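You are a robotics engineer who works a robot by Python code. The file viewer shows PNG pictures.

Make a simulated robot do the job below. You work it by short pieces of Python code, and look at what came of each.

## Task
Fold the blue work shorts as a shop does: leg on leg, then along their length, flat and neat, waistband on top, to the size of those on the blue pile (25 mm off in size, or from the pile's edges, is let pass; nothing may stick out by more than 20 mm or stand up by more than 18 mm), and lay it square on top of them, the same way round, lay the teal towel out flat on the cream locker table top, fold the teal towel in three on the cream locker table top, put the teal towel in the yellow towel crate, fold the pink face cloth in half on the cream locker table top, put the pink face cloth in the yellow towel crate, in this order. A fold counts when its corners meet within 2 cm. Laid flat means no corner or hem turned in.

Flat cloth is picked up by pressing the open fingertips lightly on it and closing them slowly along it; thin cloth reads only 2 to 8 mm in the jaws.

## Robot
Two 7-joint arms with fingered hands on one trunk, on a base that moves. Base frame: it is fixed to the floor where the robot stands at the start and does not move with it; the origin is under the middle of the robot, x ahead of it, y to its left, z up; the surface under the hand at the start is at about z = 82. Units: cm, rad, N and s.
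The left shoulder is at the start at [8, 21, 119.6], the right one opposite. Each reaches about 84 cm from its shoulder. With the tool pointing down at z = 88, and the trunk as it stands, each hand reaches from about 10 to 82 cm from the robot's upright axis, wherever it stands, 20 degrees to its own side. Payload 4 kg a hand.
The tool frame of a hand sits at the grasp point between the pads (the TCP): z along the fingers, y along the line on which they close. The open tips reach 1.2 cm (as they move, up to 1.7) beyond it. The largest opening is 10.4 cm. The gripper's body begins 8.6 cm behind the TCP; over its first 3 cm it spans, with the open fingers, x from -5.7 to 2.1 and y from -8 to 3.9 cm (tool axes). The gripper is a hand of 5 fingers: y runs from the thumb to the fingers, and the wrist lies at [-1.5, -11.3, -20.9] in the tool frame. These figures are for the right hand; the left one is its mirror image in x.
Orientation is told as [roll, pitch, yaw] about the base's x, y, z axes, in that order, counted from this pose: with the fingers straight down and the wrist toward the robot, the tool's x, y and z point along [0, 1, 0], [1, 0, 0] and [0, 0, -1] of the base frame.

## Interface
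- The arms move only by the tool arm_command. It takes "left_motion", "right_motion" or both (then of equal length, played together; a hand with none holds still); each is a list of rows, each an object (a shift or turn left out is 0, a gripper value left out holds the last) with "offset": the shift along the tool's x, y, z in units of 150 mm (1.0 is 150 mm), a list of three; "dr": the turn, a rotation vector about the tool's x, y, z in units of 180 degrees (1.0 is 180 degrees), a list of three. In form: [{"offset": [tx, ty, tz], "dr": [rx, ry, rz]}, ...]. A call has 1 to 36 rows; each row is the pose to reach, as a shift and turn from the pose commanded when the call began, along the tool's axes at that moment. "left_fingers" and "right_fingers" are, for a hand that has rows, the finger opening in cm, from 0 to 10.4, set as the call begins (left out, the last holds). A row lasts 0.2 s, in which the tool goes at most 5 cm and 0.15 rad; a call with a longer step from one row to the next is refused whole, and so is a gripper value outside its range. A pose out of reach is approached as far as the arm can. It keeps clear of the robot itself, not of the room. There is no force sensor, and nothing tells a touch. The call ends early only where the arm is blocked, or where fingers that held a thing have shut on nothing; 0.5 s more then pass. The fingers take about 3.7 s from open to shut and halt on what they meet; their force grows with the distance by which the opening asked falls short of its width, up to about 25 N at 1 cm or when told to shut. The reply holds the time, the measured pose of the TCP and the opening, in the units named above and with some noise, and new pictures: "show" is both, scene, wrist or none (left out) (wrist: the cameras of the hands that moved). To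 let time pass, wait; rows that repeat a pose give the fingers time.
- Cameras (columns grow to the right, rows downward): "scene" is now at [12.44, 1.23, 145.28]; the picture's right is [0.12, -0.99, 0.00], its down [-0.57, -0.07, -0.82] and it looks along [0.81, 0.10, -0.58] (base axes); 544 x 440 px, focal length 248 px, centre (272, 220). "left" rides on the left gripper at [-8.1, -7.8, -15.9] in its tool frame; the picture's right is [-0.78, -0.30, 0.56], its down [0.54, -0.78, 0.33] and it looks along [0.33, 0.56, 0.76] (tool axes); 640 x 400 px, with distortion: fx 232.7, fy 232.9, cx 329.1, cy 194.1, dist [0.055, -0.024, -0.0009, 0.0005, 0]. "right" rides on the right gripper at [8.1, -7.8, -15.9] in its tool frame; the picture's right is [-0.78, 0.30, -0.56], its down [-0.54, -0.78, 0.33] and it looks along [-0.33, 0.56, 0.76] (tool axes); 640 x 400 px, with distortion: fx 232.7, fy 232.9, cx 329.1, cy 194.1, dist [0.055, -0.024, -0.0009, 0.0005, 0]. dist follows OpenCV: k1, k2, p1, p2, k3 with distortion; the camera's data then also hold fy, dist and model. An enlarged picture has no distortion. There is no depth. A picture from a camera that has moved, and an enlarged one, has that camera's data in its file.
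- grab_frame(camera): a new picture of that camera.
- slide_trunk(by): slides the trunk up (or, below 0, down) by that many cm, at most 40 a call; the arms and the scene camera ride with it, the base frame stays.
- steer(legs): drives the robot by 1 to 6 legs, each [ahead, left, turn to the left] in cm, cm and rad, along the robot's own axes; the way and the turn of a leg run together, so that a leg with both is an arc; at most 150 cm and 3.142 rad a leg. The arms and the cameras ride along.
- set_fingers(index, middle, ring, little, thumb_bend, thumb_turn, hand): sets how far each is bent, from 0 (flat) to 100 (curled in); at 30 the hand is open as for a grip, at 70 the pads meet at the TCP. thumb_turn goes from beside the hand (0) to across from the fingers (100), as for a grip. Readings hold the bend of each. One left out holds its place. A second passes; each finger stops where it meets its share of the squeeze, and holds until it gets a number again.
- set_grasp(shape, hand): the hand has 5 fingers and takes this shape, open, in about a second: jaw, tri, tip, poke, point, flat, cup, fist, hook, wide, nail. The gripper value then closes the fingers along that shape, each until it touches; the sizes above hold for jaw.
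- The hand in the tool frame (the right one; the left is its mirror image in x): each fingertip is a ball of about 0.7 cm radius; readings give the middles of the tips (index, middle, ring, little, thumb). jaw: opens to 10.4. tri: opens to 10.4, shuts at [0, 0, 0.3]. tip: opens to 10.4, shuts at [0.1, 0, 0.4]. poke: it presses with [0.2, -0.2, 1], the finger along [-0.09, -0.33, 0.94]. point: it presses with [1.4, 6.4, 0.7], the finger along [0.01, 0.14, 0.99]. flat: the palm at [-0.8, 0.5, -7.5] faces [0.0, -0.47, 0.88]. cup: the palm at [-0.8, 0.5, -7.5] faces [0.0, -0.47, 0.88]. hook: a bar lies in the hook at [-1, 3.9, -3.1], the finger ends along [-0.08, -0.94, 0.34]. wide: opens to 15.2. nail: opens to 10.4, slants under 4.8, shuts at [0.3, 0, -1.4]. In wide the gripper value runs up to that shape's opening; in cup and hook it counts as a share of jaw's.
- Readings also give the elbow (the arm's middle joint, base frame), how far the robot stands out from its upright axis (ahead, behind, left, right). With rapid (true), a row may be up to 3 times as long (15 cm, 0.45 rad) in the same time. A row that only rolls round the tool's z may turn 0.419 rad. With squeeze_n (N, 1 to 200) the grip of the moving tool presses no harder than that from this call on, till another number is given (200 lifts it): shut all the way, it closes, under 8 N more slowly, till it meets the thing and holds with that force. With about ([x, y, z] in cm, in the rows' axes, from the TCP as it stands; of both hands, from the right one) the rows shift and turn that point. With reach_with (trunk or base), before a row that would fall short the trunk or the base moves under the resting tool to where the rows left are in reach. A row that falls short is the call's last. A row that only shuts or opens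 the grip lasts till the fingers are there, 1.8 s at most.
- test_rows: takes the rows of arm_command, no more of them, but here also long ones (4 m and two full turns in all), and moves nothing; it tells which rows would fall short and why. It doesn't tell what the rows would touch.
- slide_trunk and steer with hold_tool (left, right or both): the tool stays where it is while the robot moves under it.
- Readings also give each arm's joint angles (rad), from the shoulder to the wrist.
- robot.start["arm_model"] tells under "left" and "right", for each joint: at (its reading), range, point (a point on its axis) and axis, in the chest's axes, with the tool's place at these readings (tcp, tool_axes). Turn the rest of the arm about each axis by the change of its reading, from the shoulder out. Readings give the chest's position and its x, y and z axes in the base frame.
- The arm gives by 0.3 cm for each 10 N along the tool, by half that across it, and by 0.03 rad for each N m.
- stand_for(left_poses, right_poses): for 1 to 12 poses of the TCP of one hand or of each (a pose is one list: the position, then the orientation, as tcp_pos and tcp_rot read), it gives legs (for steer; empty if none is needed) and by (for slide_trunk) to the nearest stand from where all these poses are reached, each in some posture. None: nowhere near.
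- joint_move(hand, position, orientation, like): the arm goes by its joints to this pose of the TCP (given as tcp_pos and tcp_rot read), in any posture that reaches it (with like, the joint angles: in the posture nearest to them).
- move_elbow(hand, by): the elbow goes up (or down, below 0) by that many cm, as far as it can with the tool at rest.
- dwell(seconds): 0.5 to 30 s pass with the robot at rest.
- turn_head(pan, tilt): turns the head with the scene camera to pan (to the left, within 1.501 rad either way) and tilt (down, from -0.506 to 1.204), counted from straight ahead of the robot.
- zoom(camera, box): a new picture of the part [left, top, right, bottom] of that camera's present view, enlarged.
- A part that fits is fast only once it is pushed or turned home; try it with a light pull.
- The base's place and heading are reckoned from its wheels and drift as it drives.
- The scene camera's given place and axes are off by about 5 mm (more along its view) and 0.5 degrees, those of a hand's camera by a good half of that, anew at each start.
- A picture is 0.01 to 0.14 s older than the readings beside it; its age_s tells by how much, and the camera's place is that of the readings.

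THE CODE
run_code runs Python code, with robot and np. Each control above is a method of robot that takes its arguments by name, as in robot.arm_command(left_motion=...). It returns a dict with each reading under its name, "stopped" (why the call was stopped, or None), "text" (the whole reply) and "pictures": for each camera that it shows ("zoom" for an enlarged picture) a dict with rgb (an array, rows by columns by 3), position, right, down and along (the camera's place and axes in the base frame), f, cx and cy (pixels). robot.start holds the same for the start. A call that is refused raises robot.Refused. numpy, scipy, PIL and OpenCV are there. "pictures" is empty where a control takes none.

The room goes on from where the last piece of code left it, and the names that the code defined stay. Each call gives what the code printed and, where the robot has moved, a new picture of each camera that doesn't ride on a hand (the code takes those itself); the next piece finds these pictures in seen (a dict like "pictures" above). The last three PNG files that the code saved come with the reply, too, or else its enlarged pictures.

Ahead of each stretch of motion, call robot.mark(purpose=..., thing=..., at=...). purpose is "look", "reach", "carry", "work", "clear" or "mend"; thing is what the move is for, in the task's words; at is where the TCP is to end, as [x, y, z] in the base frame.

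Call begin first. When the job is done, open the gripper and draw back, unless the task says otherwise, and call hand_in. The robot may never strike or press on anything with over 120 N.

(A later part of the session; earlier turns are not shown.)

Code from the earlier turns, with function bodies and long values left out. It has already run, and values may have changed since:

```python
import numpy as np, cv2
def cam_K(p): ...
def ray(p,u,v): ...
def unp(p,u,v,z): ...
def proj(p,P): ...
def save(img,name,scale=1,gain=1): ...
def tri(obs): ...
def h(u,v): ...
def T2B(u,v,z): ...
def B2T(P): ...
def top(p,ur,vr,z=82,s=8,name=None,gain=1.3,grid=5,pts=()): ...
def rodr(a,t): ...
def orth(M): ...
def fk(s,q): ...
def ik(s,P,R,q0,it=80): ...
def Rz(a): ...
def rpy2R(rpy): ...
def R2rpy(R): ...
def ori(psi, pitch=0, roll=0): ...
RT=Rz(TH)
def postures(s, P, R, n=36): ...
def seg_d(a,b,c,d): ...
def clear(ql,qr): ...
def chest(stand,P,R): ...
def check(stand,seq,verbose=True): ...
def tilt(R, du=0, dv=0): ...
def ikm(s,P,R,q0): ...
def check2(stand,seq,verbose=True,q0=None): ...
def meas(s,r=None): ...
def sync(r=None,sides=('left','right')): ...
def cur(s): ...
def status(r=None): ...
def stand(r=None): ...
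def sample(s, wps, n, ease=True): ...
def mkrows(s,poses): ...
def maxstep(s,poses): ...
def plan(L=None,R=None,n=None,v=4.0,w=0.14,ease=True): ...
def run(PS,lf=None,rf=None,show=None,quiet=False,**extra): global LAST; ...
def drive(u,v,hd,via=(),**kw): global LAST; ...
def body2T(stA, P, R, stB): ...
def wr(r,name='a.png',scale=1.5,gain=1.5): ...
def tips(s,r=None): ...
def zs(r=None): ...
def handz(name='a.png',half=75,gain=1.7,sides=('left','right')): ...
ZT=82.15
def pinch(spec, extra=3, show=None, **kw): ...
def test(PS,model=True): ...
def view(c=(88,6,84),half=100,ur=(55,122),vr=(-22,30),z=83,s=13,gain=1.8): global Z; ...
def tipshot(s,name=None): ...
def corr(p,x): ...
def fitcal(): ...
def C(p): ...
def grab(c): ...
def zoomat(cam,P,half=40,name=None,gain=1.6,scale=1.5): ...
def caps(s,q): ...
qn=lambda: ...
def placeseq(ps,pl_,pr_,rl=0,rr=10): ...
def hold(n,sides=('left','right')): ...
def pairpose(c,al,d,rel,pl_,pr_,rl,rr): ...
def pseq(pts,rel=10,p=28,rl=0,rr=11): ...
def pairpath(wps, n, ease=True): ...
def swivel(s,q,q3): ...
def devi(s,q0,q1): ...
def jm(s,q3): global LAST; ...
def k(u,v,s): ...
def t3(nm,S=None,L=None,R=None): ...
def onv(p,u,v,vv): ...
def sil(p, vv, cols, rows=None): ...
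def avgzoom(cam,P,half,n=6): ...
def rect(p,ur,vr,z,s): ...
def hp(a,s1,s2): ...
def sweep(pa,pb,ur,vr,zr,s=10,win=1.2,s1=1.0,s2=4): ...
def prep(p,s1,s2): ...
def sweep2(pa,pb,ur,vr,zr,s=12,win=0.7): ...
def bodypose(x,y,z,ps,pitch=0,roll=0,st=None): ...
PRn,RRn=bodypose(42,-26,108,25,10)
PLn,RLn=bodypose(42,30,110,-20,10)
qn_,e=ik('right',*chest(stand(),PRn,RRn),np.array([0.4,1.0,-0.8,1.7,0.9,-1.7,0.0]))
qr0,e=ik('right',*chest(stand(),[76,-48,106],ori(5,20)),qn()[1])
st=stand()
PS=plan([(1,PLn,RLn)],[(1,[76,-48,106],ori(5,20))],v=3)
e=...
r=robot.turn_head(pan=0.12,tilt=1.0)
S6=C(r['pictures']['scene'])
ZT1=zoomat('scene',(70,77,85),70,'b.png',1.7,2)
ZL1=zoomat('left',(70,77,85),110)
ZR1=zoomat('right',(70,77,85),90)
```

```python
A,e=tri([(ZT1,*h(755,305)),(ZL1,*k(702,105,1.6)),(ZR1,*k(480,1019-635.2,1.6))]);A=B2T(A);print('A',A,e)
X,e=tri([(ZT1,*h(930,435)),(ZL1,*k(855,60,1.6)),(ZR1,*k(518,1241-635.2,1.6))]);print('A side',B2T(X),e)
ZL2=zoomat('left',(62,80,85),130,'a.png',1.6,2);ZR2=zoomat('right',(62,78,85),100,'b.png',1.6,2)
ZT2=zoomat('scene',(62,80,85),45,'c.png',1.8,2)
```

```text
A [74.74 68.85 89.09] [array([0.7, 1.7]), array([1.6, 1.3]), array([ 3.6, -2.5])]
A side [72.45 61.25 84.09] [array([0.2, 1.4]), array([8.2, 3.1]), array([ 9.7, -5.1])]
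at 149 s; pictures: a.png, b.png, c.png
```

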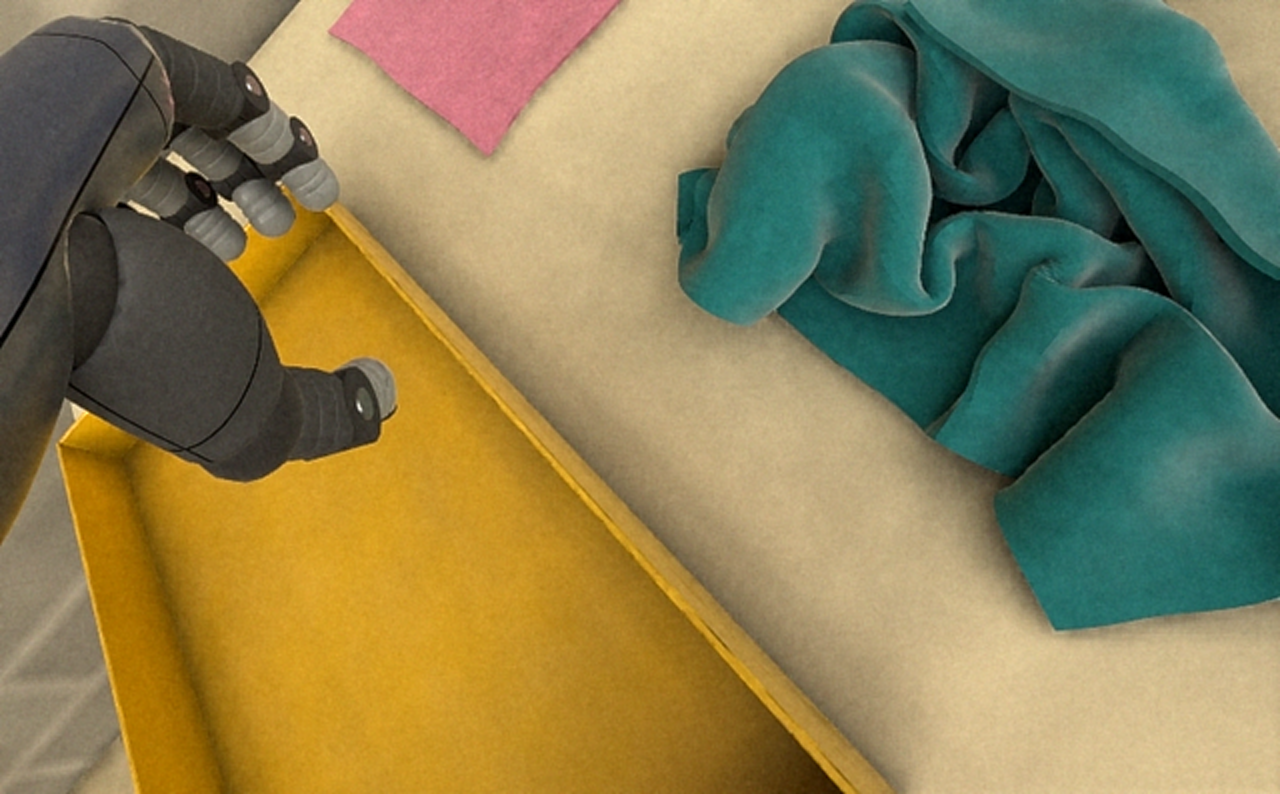

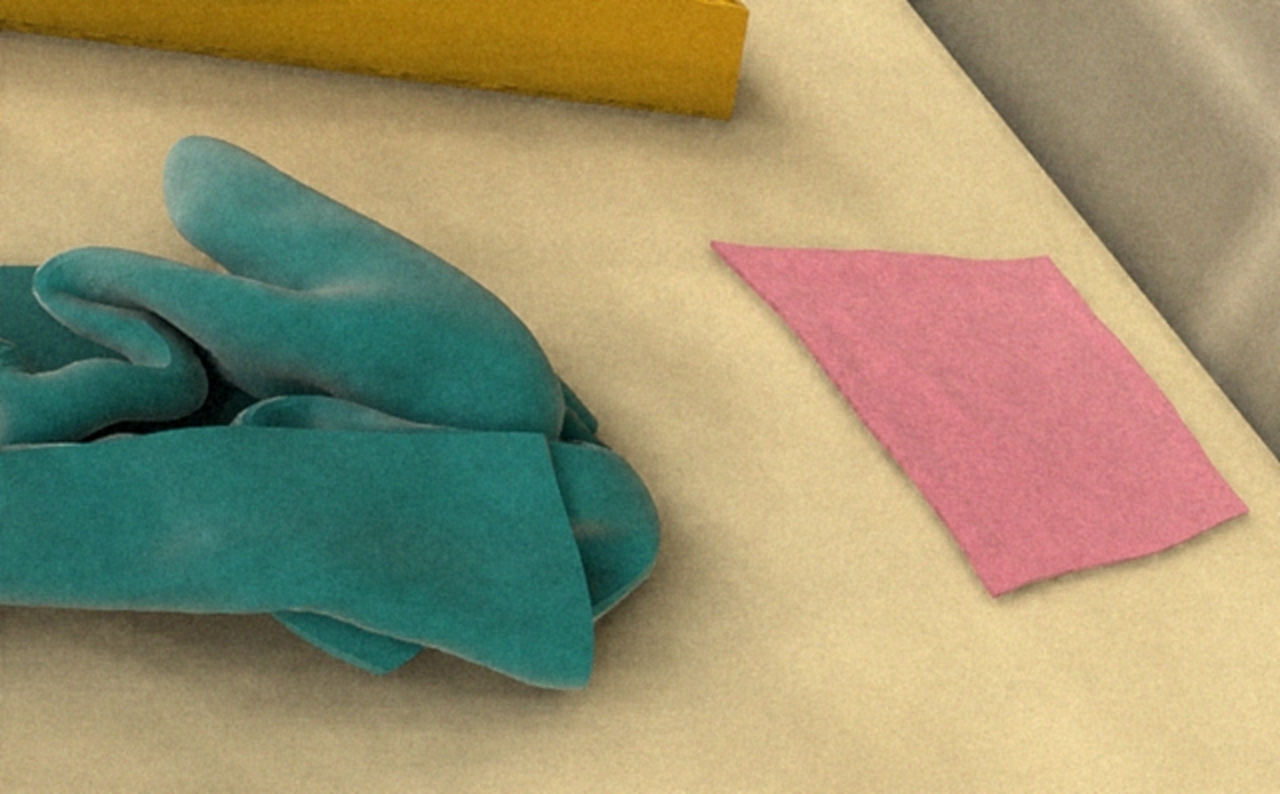

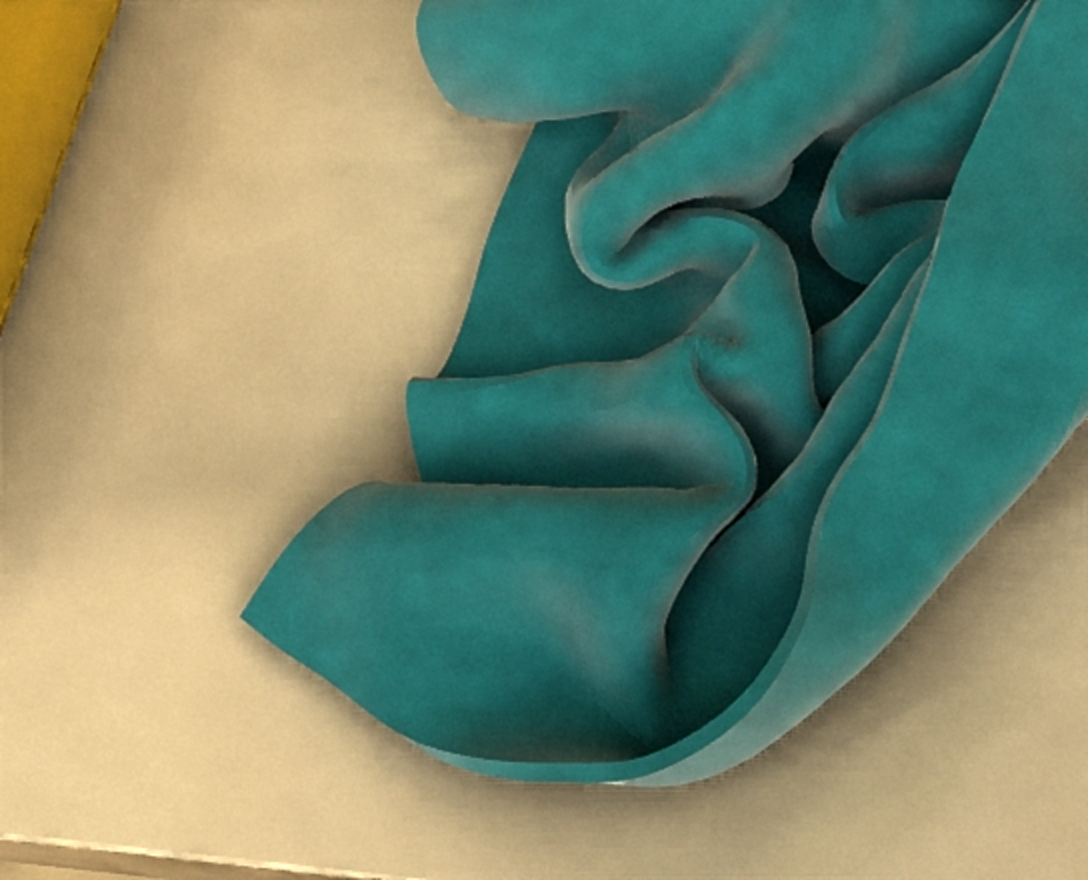

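```python
B,e=tri([(ZT2,*h(241,617)),(ZL2,*h(1056,629))]);B=B2T(B);print('B',B,e)
print('B edge',[B2T(unp(ZT2,*h(*uv),z)) for uv,z in[((330,685),83),((415,742),83.5),((310,520),84),((350,487),85)]])
X,e=tri([(ZT2,*h(352,487)),(ZL2,*h(997,492))]);print('long edge',B2T(X),e)
def epi(pa,uva,pb,zs_=(83,85,87,89,91)):
    return [np.round(proj(pb,unp(pa,*uva,z))[0]*2) for z in zs_]
print(epi(ZT1,h(690,450),ZR2),epi(ZT1,h(650,570),ZR2))
OLb=ori(-29,5,0);ORa=ori(75,0,0)
PS=plan([(1,[58,85.5,91],OLb)],[(1,[72.5,68.5,98],ORa)]);test(PS)
check2(stand(),[(([58,85.5,91],OLb),([72.5,68.5,98],ORa)),(([58,85.5,83.3],OLb),([72.5,68.5,88],ORa))],q0=qn());
```

```text
B [57.86 87.51 82.  ] [array([-0.2,  0.1]), array([-0. , -0.1])]
B edge [array([56.17, 84.52, 83.  ]), array([54.94, 81.99, 83.5 ]), array([59.85, 85.78, 84.  ]), array([60.44, 84.69, 85.  ])]
long edge [61.2  84.95 83.65] [array([ 4.3, -4.7]), array([2.4, 4.3])]
[array([407., 504.]), array([369., 478.]), array([327., 449.]), array([278., 416.]), array([221., 377.])] [array([182., 517.]), array([132., 488.]), array([ 75., 454.]), array([  8., 416.]), array([-70., 370.])]
n [11, 11] [array([3.13, 0.02]), array([3.94, 0.11])] every row is in reach
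model err 0.0 0.0 min clr 17.7 at 10
0.0 0.0 clr 17.7 [ 1.36 -0.36 -0.57  2.49  0.55 -1.93 -1.06] [ 0.44  1.37 -1.42  1.69  1.46 -1.1  -0.11] elz 92 114
0.0 0.0 clr 17.2 [ 1.36 -0.58 -0.43  2.3   0.5  -1.68 -1.41] [ 0.47  1.18 -1.6   1.63  1.3  -0.93 -0.19] elz 96 108
at 149 s; pictures: scene
```

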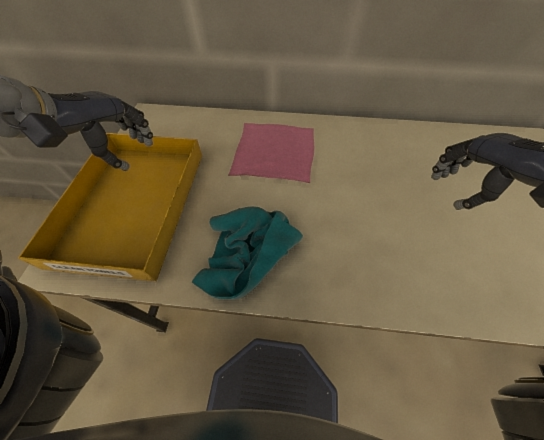

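```python
robot.mark(purpose='reach',thing='teal towel',at=T2B(58,85.5,83.3).tolist())
r=drive(17,66,0)
PS=plan([(1,[58.2,85.3,90],OLb)],[(0.6,[68,58,102],ori(58,4)),(1,[72.8,67.5,96],ORa)],v=3.5)
if test(PS):
    r=run(PS,lf=4.5,rf=5.0);handz(half=110)
    ZT3=zoomat('scene',(68,76,86),55,'b.png',1.7,2)
    ZL3=zoomat('left',(73,70,88),55);ZR3=zoomat('right',(73,70,88),75)
    save(np.vstack([ZL3['rgb'],ZR3['rgb']]),'c.png',1.6,1.6)
```

```text
legs [[-12.41   1.3    0.01]]
t 150.3 stopped None stand [16.95 66.31] -0.1 chest z 119.67
left T [ 58.97  96.4  110.1 ] err [0. 0. 0.] rerr 0.0 w 4.55 psi -20 z [ 0.17 -0.05 -0.98] elb [ 31.66 112.01 103.7 ] q [ 1.26  1.06 -0.68  2.07  1.29 -1.73  0.07]
right T [ 58.81  40.43 108.13] err [0. 0. 0.] rerr 0.0 w 4.49 psi 25 z [ 0.16  0.07 -0.98] elb [ 25.51  16.3  112.1 ] q [ 1.48  1.34 -1.1   2.13  1.49 -1.27  0.16]
n [13, 13] [array([2.42, 0.02]), array([3.47, 0.1 ])] every row is in reach
model err 0.0 0.0 min clr 18.1 at 12
t 153.4 stopped None stand [16.95 66.31] -0.1 chest z 119.66
left T [58.37 85.32 90.02] err [0.17 0.02 0.02] rerr 0.005 w 4.55 psi -29 z [ 0.08 -0.05 -1.  ] elb [24.11 97.43 91.3 ] q [ 1.46  0.35 -1.38  2.15  0.66 -1.48 -0.29]
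right T [72.84 67.61 95.94] err [ 0.04  0.11 -0.06] rerr 0.004 w 4.9 psi 75 z [ 0. -0. -1.] elb [ 51.53  33.85 112.2 ] q [ 0.34  1.33 -1.32  1.19  1.58 -1.15 -0.57]
at 153 s; pictures: scene, a.png, b.png, c.png
```

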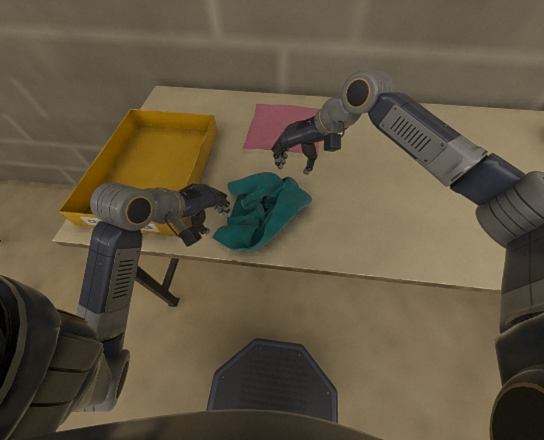

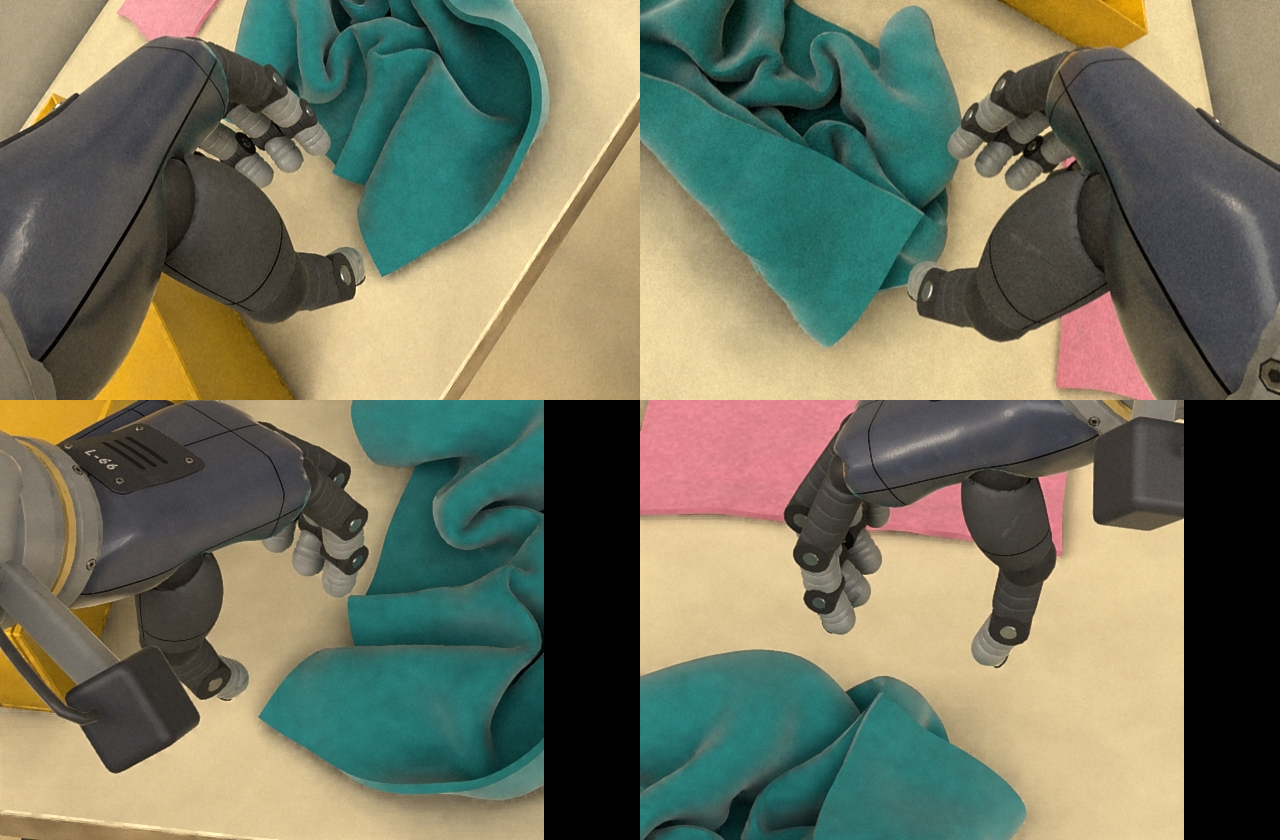

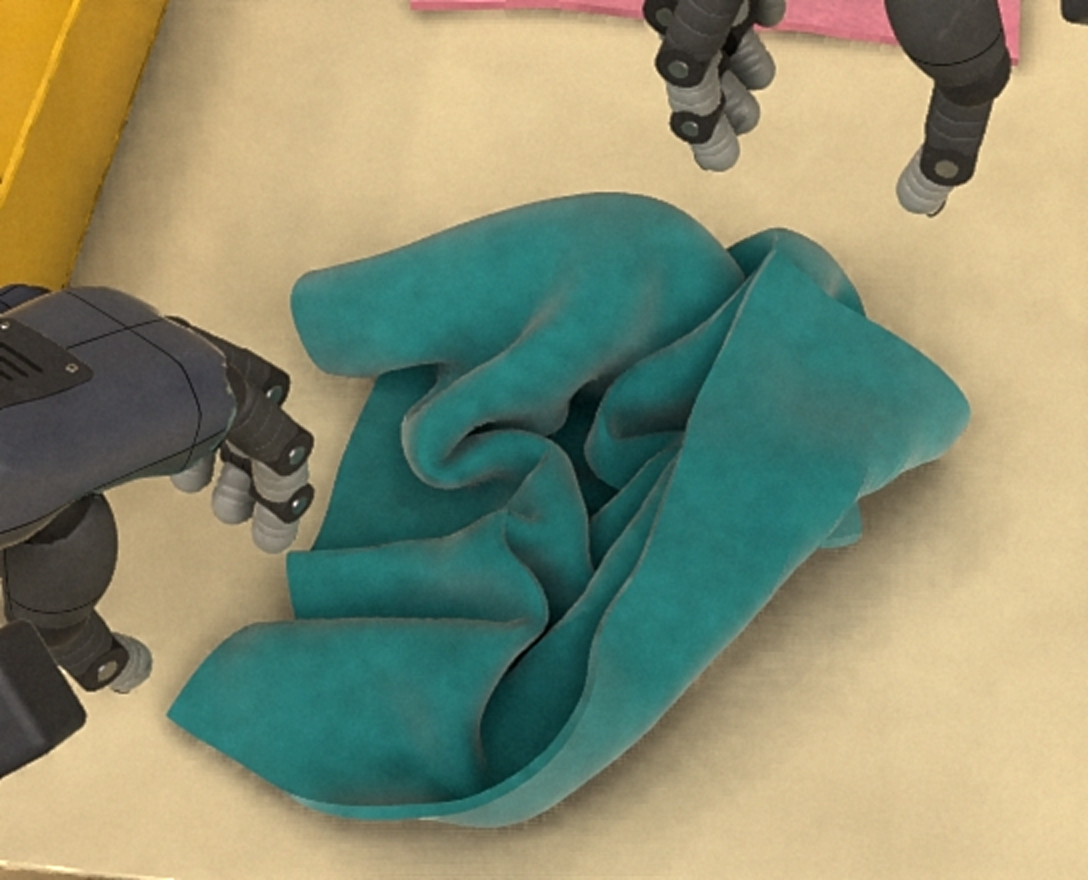

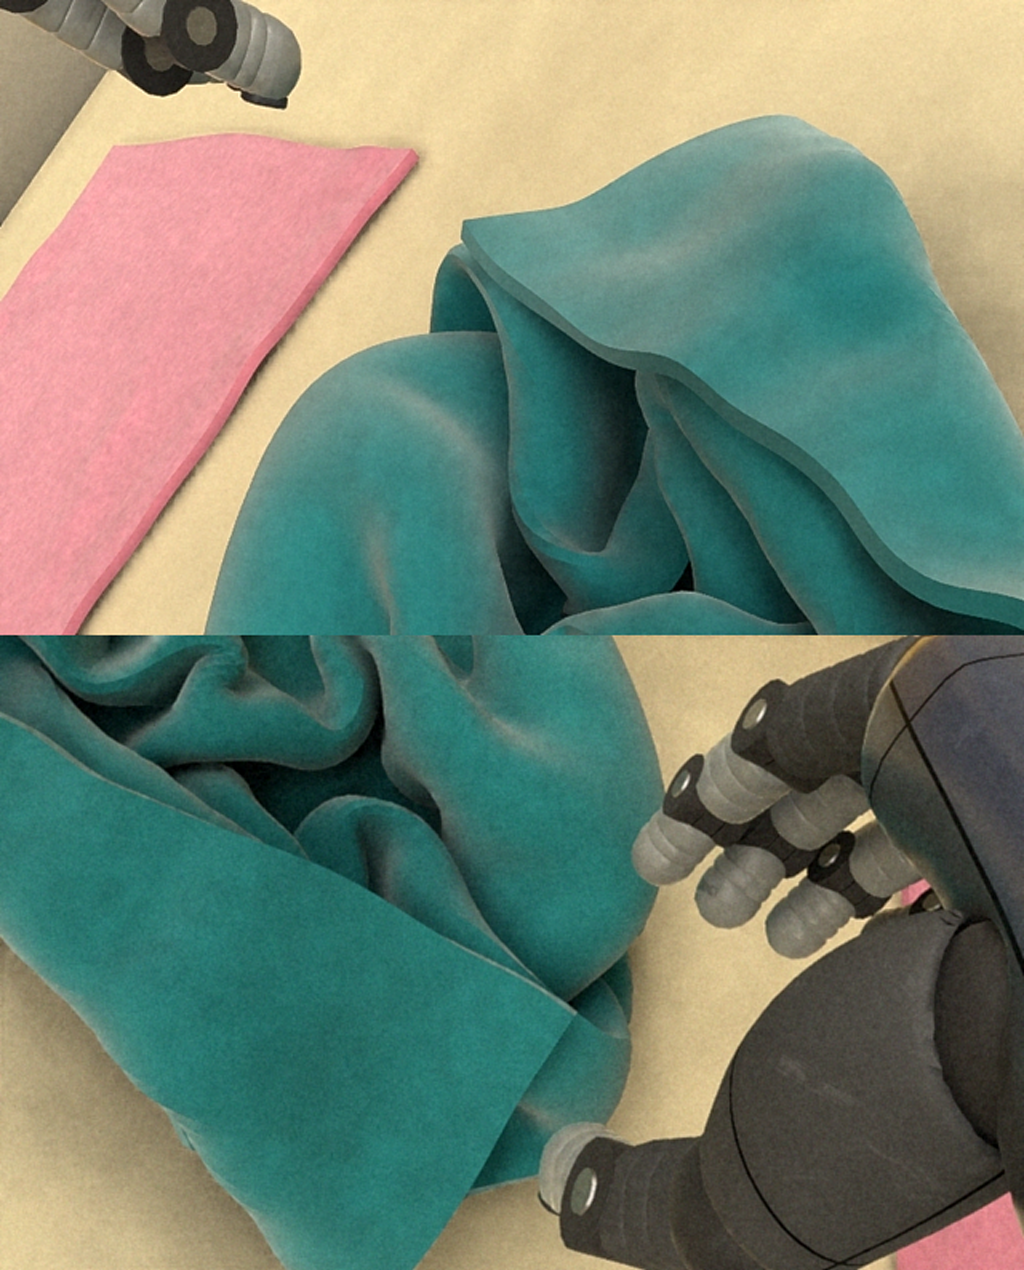

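```python
def curve3(pa,A_,pb,B_,zr=np.arange(82,94,0.05)):
    Bp=np.vstack([np.linspace(B_[i],B_[i+1],40) for i in range(len(B_)-1)]);out=[]
    for uv in A_:
        Ps=np.array([unp(pa,*uv,z) for z in zr]);q=proj(pb,Ps);d=np.linalg.norm(q[:,None]-Bp[None],axis=2).min(1);i=d.argmin();out.append(np.r_[B2T(Ps[i]),d[i]])
    return np.array(out)
kL=lambda L:[k(u,v,1.6) for u,v in L];kR=lambda L:[k(u,v-635.2,1.6) for u,v in L]
eL=kL([(465,220),(490,255),(540,300),(610,348),(660,355),(700,380),(760,425),(830,475),(870,530),(920,575)])
eR=kR([(575,1012),(520,970),(430,927),(330,870),(230,830),(130,785),(0,712)])
print(curve3(ZL3,eL,ZR3,eR))
print('A',B2T(tri([(ZL3,*eL[0]),(ZR3,*eR[0]),(ZT3,*h(775,250))])[0]))
print('long edge',curve3(ZL3,kL([(520,213),(570,205),(640,165),(720,128)]),ZR3,kR([(575,1012),(520,1100),(470,1195),(420,1265)])))
print('ridge',curve3(ZL3,kL([(485,290),(508,360),(510,460),(520,520),(560,555)]),ZR3,kR([(560,1000),(540,985),(480,920),(440,845),(400,808),(350,797),(310,820),(295,850)])))
a,b=dict(ZL3),dict(ZR3);zr=np.arange(83,91,0.1)
H,Q=sweep(C(ZT3['raw']),ZR3,(64,80),(60,80),zr,s=12,win=0.6,s1=1.2,s2=6)
print('v',np.arange(79.5,60,-1))
for i,u in zip(range(6,H.shape[0],12),np.arange(79.5,64,-1)): print(u,' '.join(f'{H[i,j]:4.1f}' if Q[i,j]>0.55 else '   .' for j in range(6,H.shape[1],12)))
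pl_=grab('left');ZL4=zoomat('left',(58,86,83),60);ZT4=zoomat('scene',(58,86,83),37)
save(np.vstack([cv2.resize(ZL4['rgb'],(640,400)),cv2.copyMakeBorder(ZT4['rgb'],0,0,0,640-544,0)]),'a.png',1,1.6);print(ZL4['rgb'].shape)
```

```text
[[74.56 68.8  89.45  6.28]
 [73.99 69.1  88.75  0.3 ]
 [71.81 69.87 88.4   0.32]
 [69.21 70.57 88.05  0.92]
 [67.28 70.83 88.4   0.56]
 [66.16 71.07 88.15  0.83]
 [64.61 71.47 87.65  0.42]
 [62.81 71.95 87.25  0.72]
 [61.88 72.46 86.6   0.57]
 [60.64 72.9  86.3   0.59]]
A [74.52 68.76 89.44]
long edge [[74.28 67.75 88.55  0.34]
 [74.07 66.72 87.7   0.68]
 [73.65 64.9  87.    0.48]
 [73.02 63.01 86.15  0.56]]
ridge [[74.73 69.37 87.9   2.69]
 [74.61 70.05 86.35  0.52]
 [76.72 70.83 83.1   0.2 ]
 [76.29 71.9  82.    3.76]
 [69.62 74.17 85.7   0.42]]
v [79.5 78.5 77.5 76.5 75.5 74.5 73.5 72.5 71.5 70.5 69.5 68.5 67.5 66.5 65.5 64.5 63.5 62.5 61.5 60.5]
79.5    .    .    .    .    .    . 84.3    . 86.2 85.8 86.7 86.1 85.9    .    .    .    .    .    .    .
78.5    .    .    .    .    .    .    . 88.1 87.8 86.9 87.7 87.7 87.1    .    .    .    .    .    .    .
77.5    .    .    .    .    .    .    . 88.7 88.5 88.0 88.3 88.1 87.1    .    .    . 83.4    .    .    .
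76.5 88.7 89.2 89.8    .    .    . 83.8 88.8 88.6    .    .    .    .    .    .    . 84.5    .    .    .
75.5 90.2 90.5 90.8 90.9    .    .    .    .    .    . 86.1    .    .    .    . 85.6 85.5    .    .    .
74.5    . 88.7 90.9 90.9 90.9    .    .    . 87.9    . 86.8    .    .    .    .    . 86.5    .    .    .
73.5    . 88.9    . 90.9    .    .    .    .    .    . 86.8    .    .    .    .    . 87.1    .    .    .
72.5    .    .    .    .    .    .    .    . 85.0 86.0 86.9    .    .    .    .    .    .    .    .    .
71.5    .    . 87.5    .    .    .    . 85.1 85.8 86.0 86.9    .    .    .    .    .    .    .    .    .
70.5    .    .    . 85.0 84.6 84.7    . 86.2 86.2 86.3 86.6    .    .    .    .    .    .    .    .    .
69.5    .    . 87.7 86.9    . 85.0 90.4 86.3 86.6 86.6    .    . 84.8 84.8 84.8    .    .    .    .    .
68.5    .    . 87.2    .    . 84.6    . 86.3 86.9 87.0    .    .    .    .    .    .    .    .    .    .
67.5    .    . 87.2 87.0 85.1 85.0    .    . 87.0 87.5 88.3    .    .    .    . 90.9    . 83.0    .    .
66.5    .    .    . 87.2 85.2 85.4    .    .    . 87.3    .    .    .    .    .    . 83.0 83.9    .    .
65.5    .    .    .    . 84.8 85.6 89.9    .    . 87.9    .    .    .    .    .    . 83.0 85.8    .    .
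64.5    .    .    .    . 86.6 85.4 89.9    .    . 88.2    .    .    . 87.7 83.0 85.0 86.2 87.0    .    .
(397, 640, 3)
at 153 s; pictures: a.png
```

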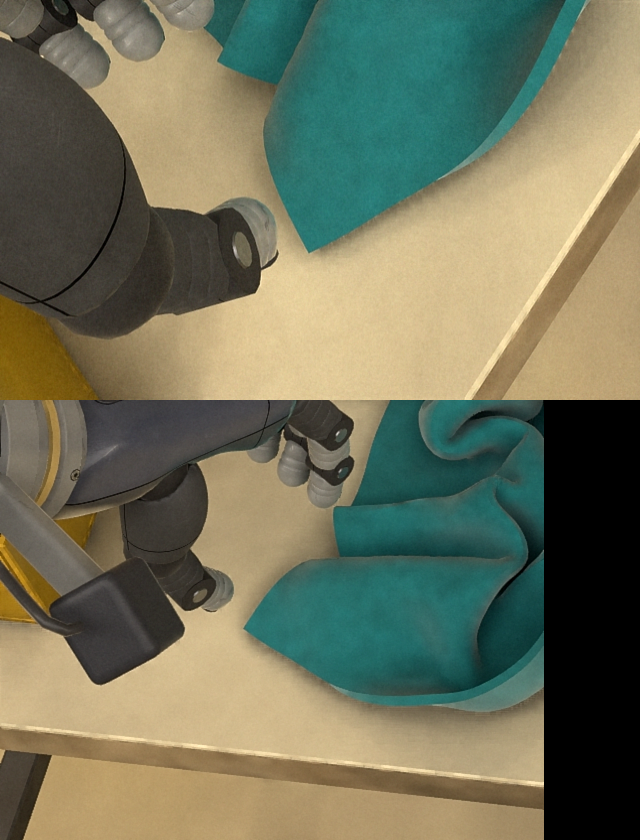

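```python
B,e=tri([(ZT4,244,229),(ZL4,310,251*397/400)]);B=B2T(B);print(B,e, B2T(unp(ZL4,310,251*397/400,82.5)),B2T(unp(ZL4,440,178*397/400,82.6)))
OLb=ori(-30,4,-2);ORa=ori(73,0,-12)
Bc=B2T(unp(ZL4,310,251*397/400,82.5));tl=Bc+np.array([-0.9,-2.15,0]);tl[2]=83.2;print(tl)
PS=plan([(0.5,tl+[0,0,3.5],OLb),(1,tl,OLb)],[(0.5,[71.1,68.8,92],ORa),(1,[71.1,68.8,87.5],ORa)],n=8)
if test(PS):
    r=run(PS,lf=4.0);zs();handz(half=70);zoomat('left',(71,69,88),50,'b.png',1.6,2)
```

```text
[58.02 87.57 81.96] [array([ 0.2, -1.4]), array([1.7, 1.4])] [57.82 87.46 82.5 ] [55.69 83.33 82.6 ]
[56.92 85.31 83.2 ]
n [8, 8] [array([1.15, 0.01]), array([1.46, 0.07])] every row is in reach
model err 0.0 0.0 min clr 16.1 at 7
t 155.5 stopped None stand [16.95 66.31] -0.1 chest z 119.65
left T [57.08 85.31 83.42] err [ 0.16 -0.    0.22] rerr 0.009 w 4.07 psi -30 z [ 0.05 -0.07 -1.  ] elb [19.33 99.55 92.7 ] q [ 1.87  0.43 -1.87  2.04  0.71 -1.2  -0.35]
right T [71.12 68.87 87.43] err [ 0.02  0.07 -0.07] rerr 0.004 w 4.9 psi 73 z [ 0.2  -0.06 -0.98] elb [ 49.88  32.83 108.7 ] q [ 0.39  1.2  -1.54  1.38  1.22 -0.86 -0.37]
left cmd 83.2 dz 0.22 tip z [83.15 83.31 83.55 84.69 82.92] w 4.07 [54.0, 55.0, 54.0, 55.0, 54.0, 100.0]
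right cmd 87.5 dz -0.07 tip z [86.89 87.28 87.91 89.46 87.2 ] w 4.9 [50.0, 51.0, 51.0, 51.0, 51.0, 100.0]
at 155 s; pictures: scene, a.png, b.png
```

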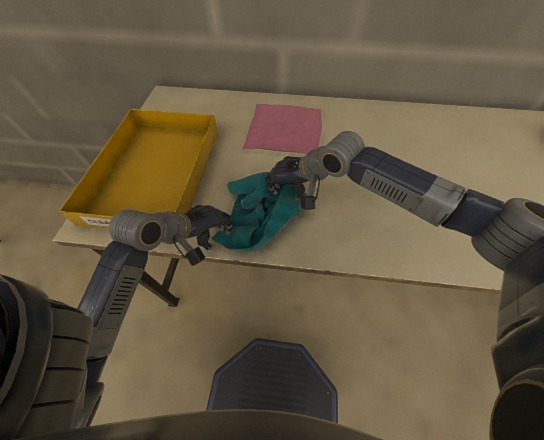

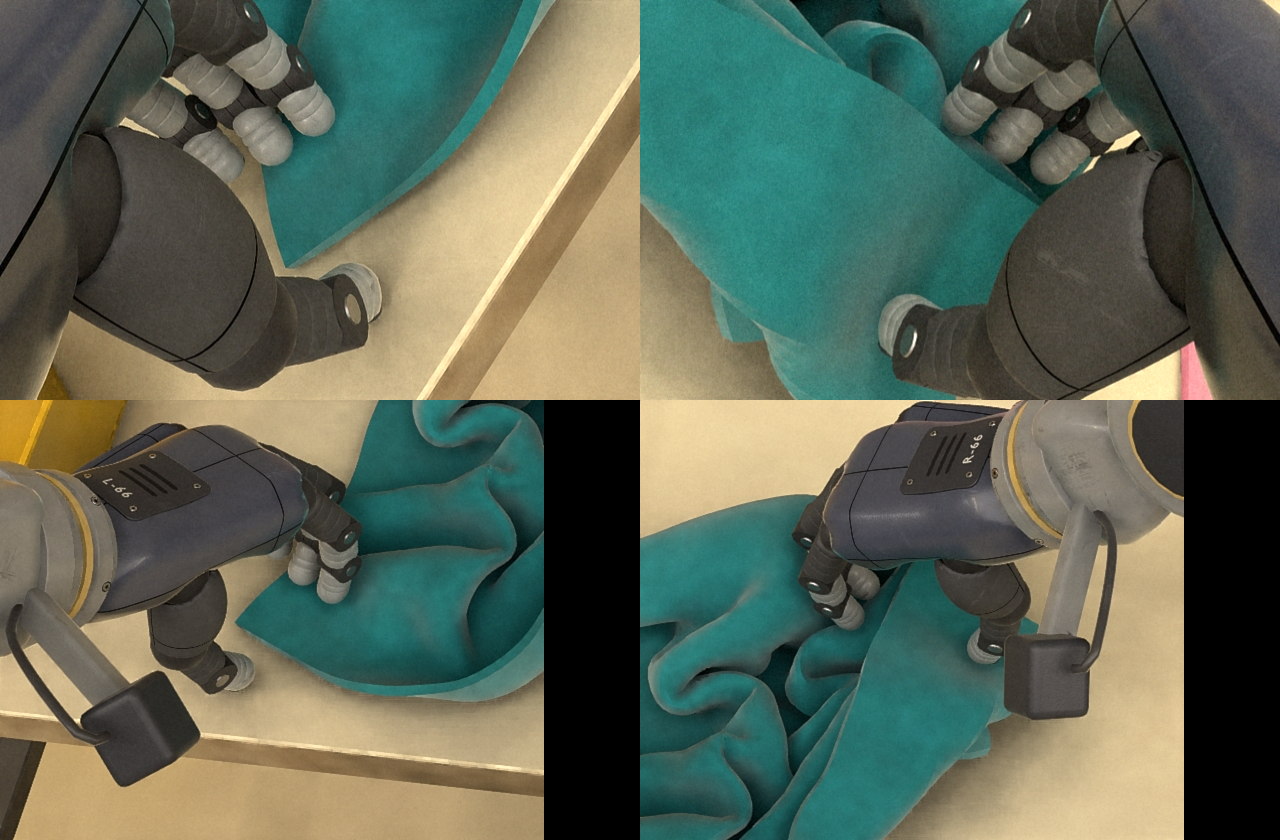

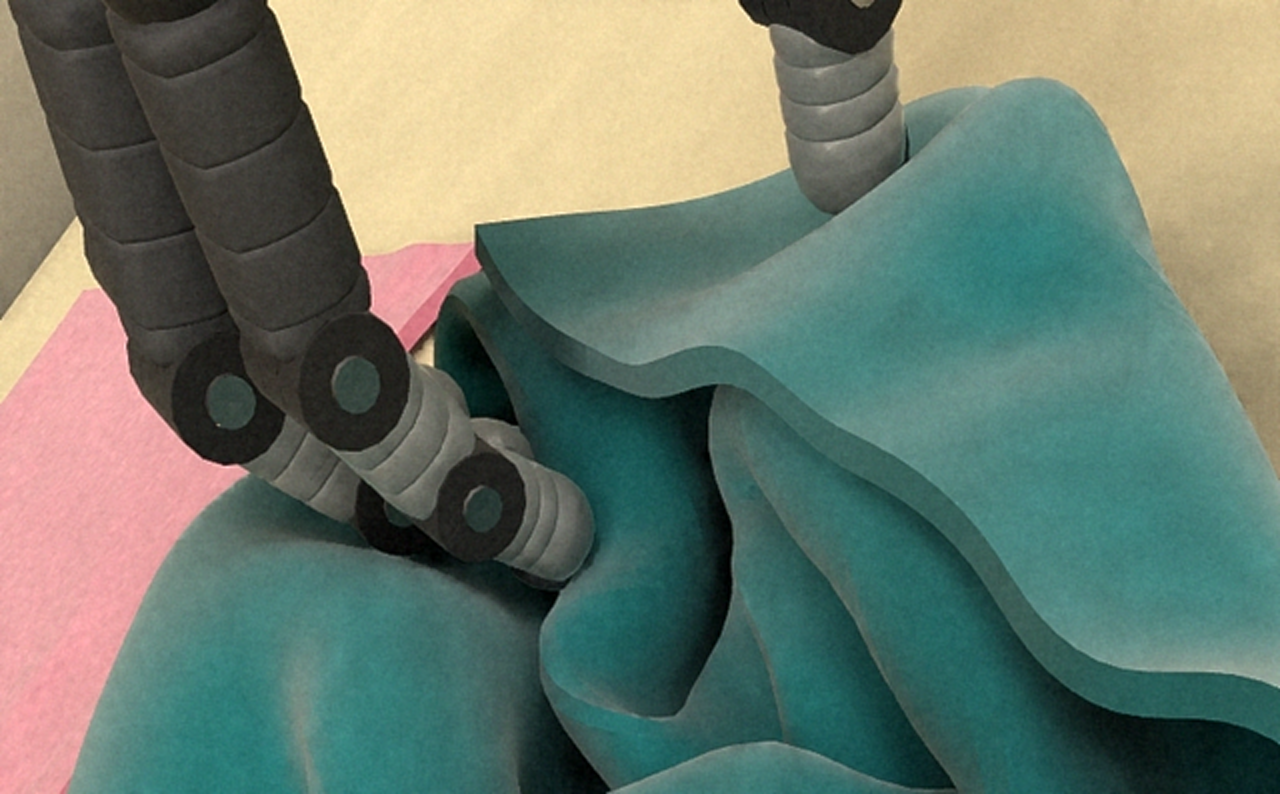

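```python
robot.mark(purpose='work',thing='teal towel',at=T2B(71.1,68.8,87.5).tolist())
P,R=cur('left');y=R[:,1].copy();y[2]=0;y/=np.linalg.norm(y)
PS={'left':[(P+y*1.6*min(1,(i+1)/7),R) for i in range(9)],'right':[cur('right')]*9}
r=run(PS,lf=0,rf=2.2,quiet=True);zs();handz(half=70);zoomat('left',(71,69,88),50,'b.png',1.6,2);
```

```text
left cmd 83.2 dz 0.38 tip z [83.08 83.08 83.52 84.55 83.11] w 0.0 [68.0, 70.0, 72.0, 72.0, 70.0, 100.0]
right cmd 87.5 dz -0.04 tip z [86.96 87.35 88.07 89.5  87.17] w 1.08 [66.0, 65.0, 69.0, 69.0, 66.0, 100.0]
at 160 s; pictures: scene, a.png, b.png
```

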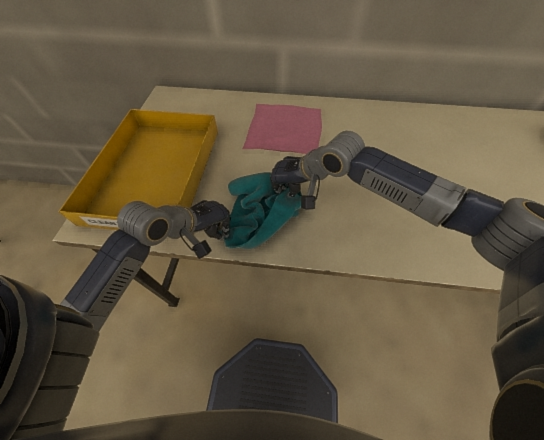

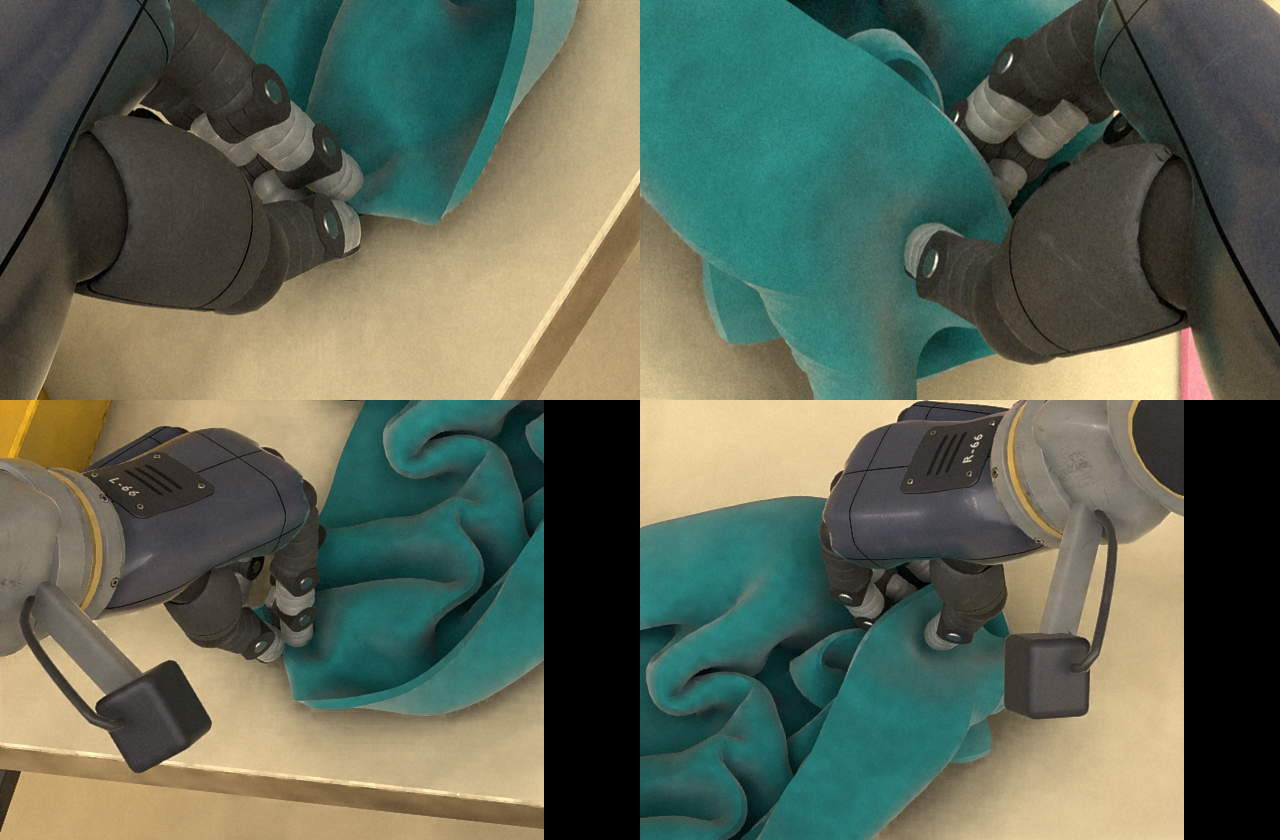

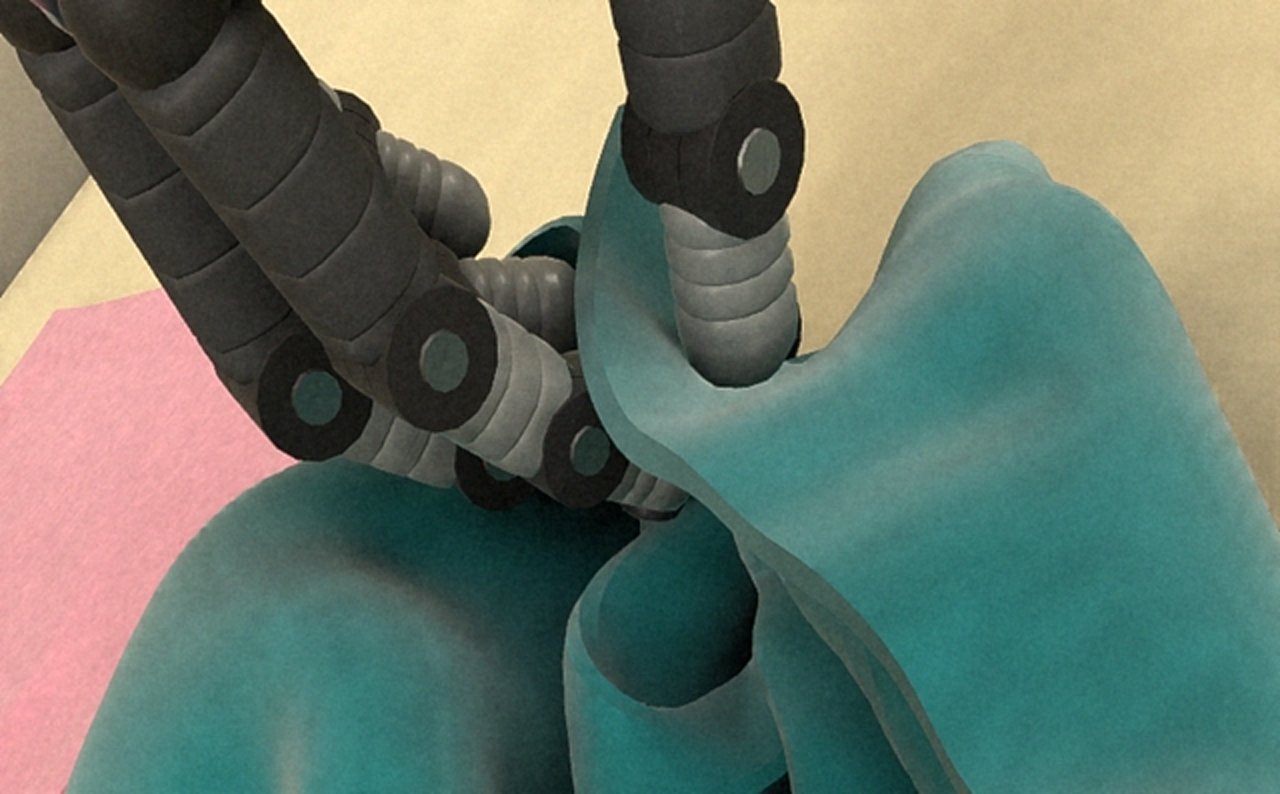

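```python
P,R=cur('right')
r=run({'right':[(P+[0,0,0.7],R)]*4},rf=0,quiet=True);zs()
PS=plan([(1,[57.5,85,93],ori(-22,8,-2))],[(1,[67,65,97],ori(55,5,-5))],v=2.2)
robot.mark(purpose='work',thing='teal towel',at=T2B(55,52,125).tolist())
if test(PS):
    r=run(PS);zs();handz(half=110);zoomat('scene',(66,75,90),70,'b.png',1.7,2)
```

```text
left cmd 83.2 dz 0.39 tip z [83.27 83.12 83.52 84.55 83.15] w 0.0 [68.0, 70.0, 72.0, 72.0, 70.0, 100.0]
right cmd 88.2 dz -0.07 tip z [87.63 88.   88.65 90.18 88.03] w 0.07 [70.0, 69.0, 71.0, 71.0, 71.0, 100.0]
n [7, 7] [array([1.92, 0.03]), array([2.03, 0.07])] every row is in reach
model err 0.0 0.0 min clr 15.0 at 0
t 166.7 stopped None stand [16.95 66.31] -0.1 chest z 119.75
left T [57.58 84.97 92.98] err [ 0.08 -0.03 -0.02] rerr 0.007 w 0.0 psi -22 z [ 0.11 -0.09 -0.99] elb [ 23.46 104.63  95.1 ] q [ 1.54  0.61 -1.56  2.25  0.72 -1.33  0.08]
right T [67.08 65.05 96.95] err [ 0.08  0.05 -0.05] rerr 0.005 w 0.0 psi 55 z [ 0.12  0.02 -0.99] elb [ 47.2   27.53 110.6 ] q [ 0.6   1.27 -1.42  1.75  1.12 -1.05  0.13]
left cmd 93.0 dz -0.02 tip z [92.73 92.45 92.9  93.93 92.73] w 0.0 [71.0, 70.0, 72.0, 72.0, 70.0, 100.0]
right cmd 97.0 dz -0.05 tip z [96.55 96.53 97.13 98.55 96.98] w 0.0 [70.0, 66.0, 71.0, 71.0, 72.0, 100.0]
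at 167 s; pictures: scene, a.png, b.png
```

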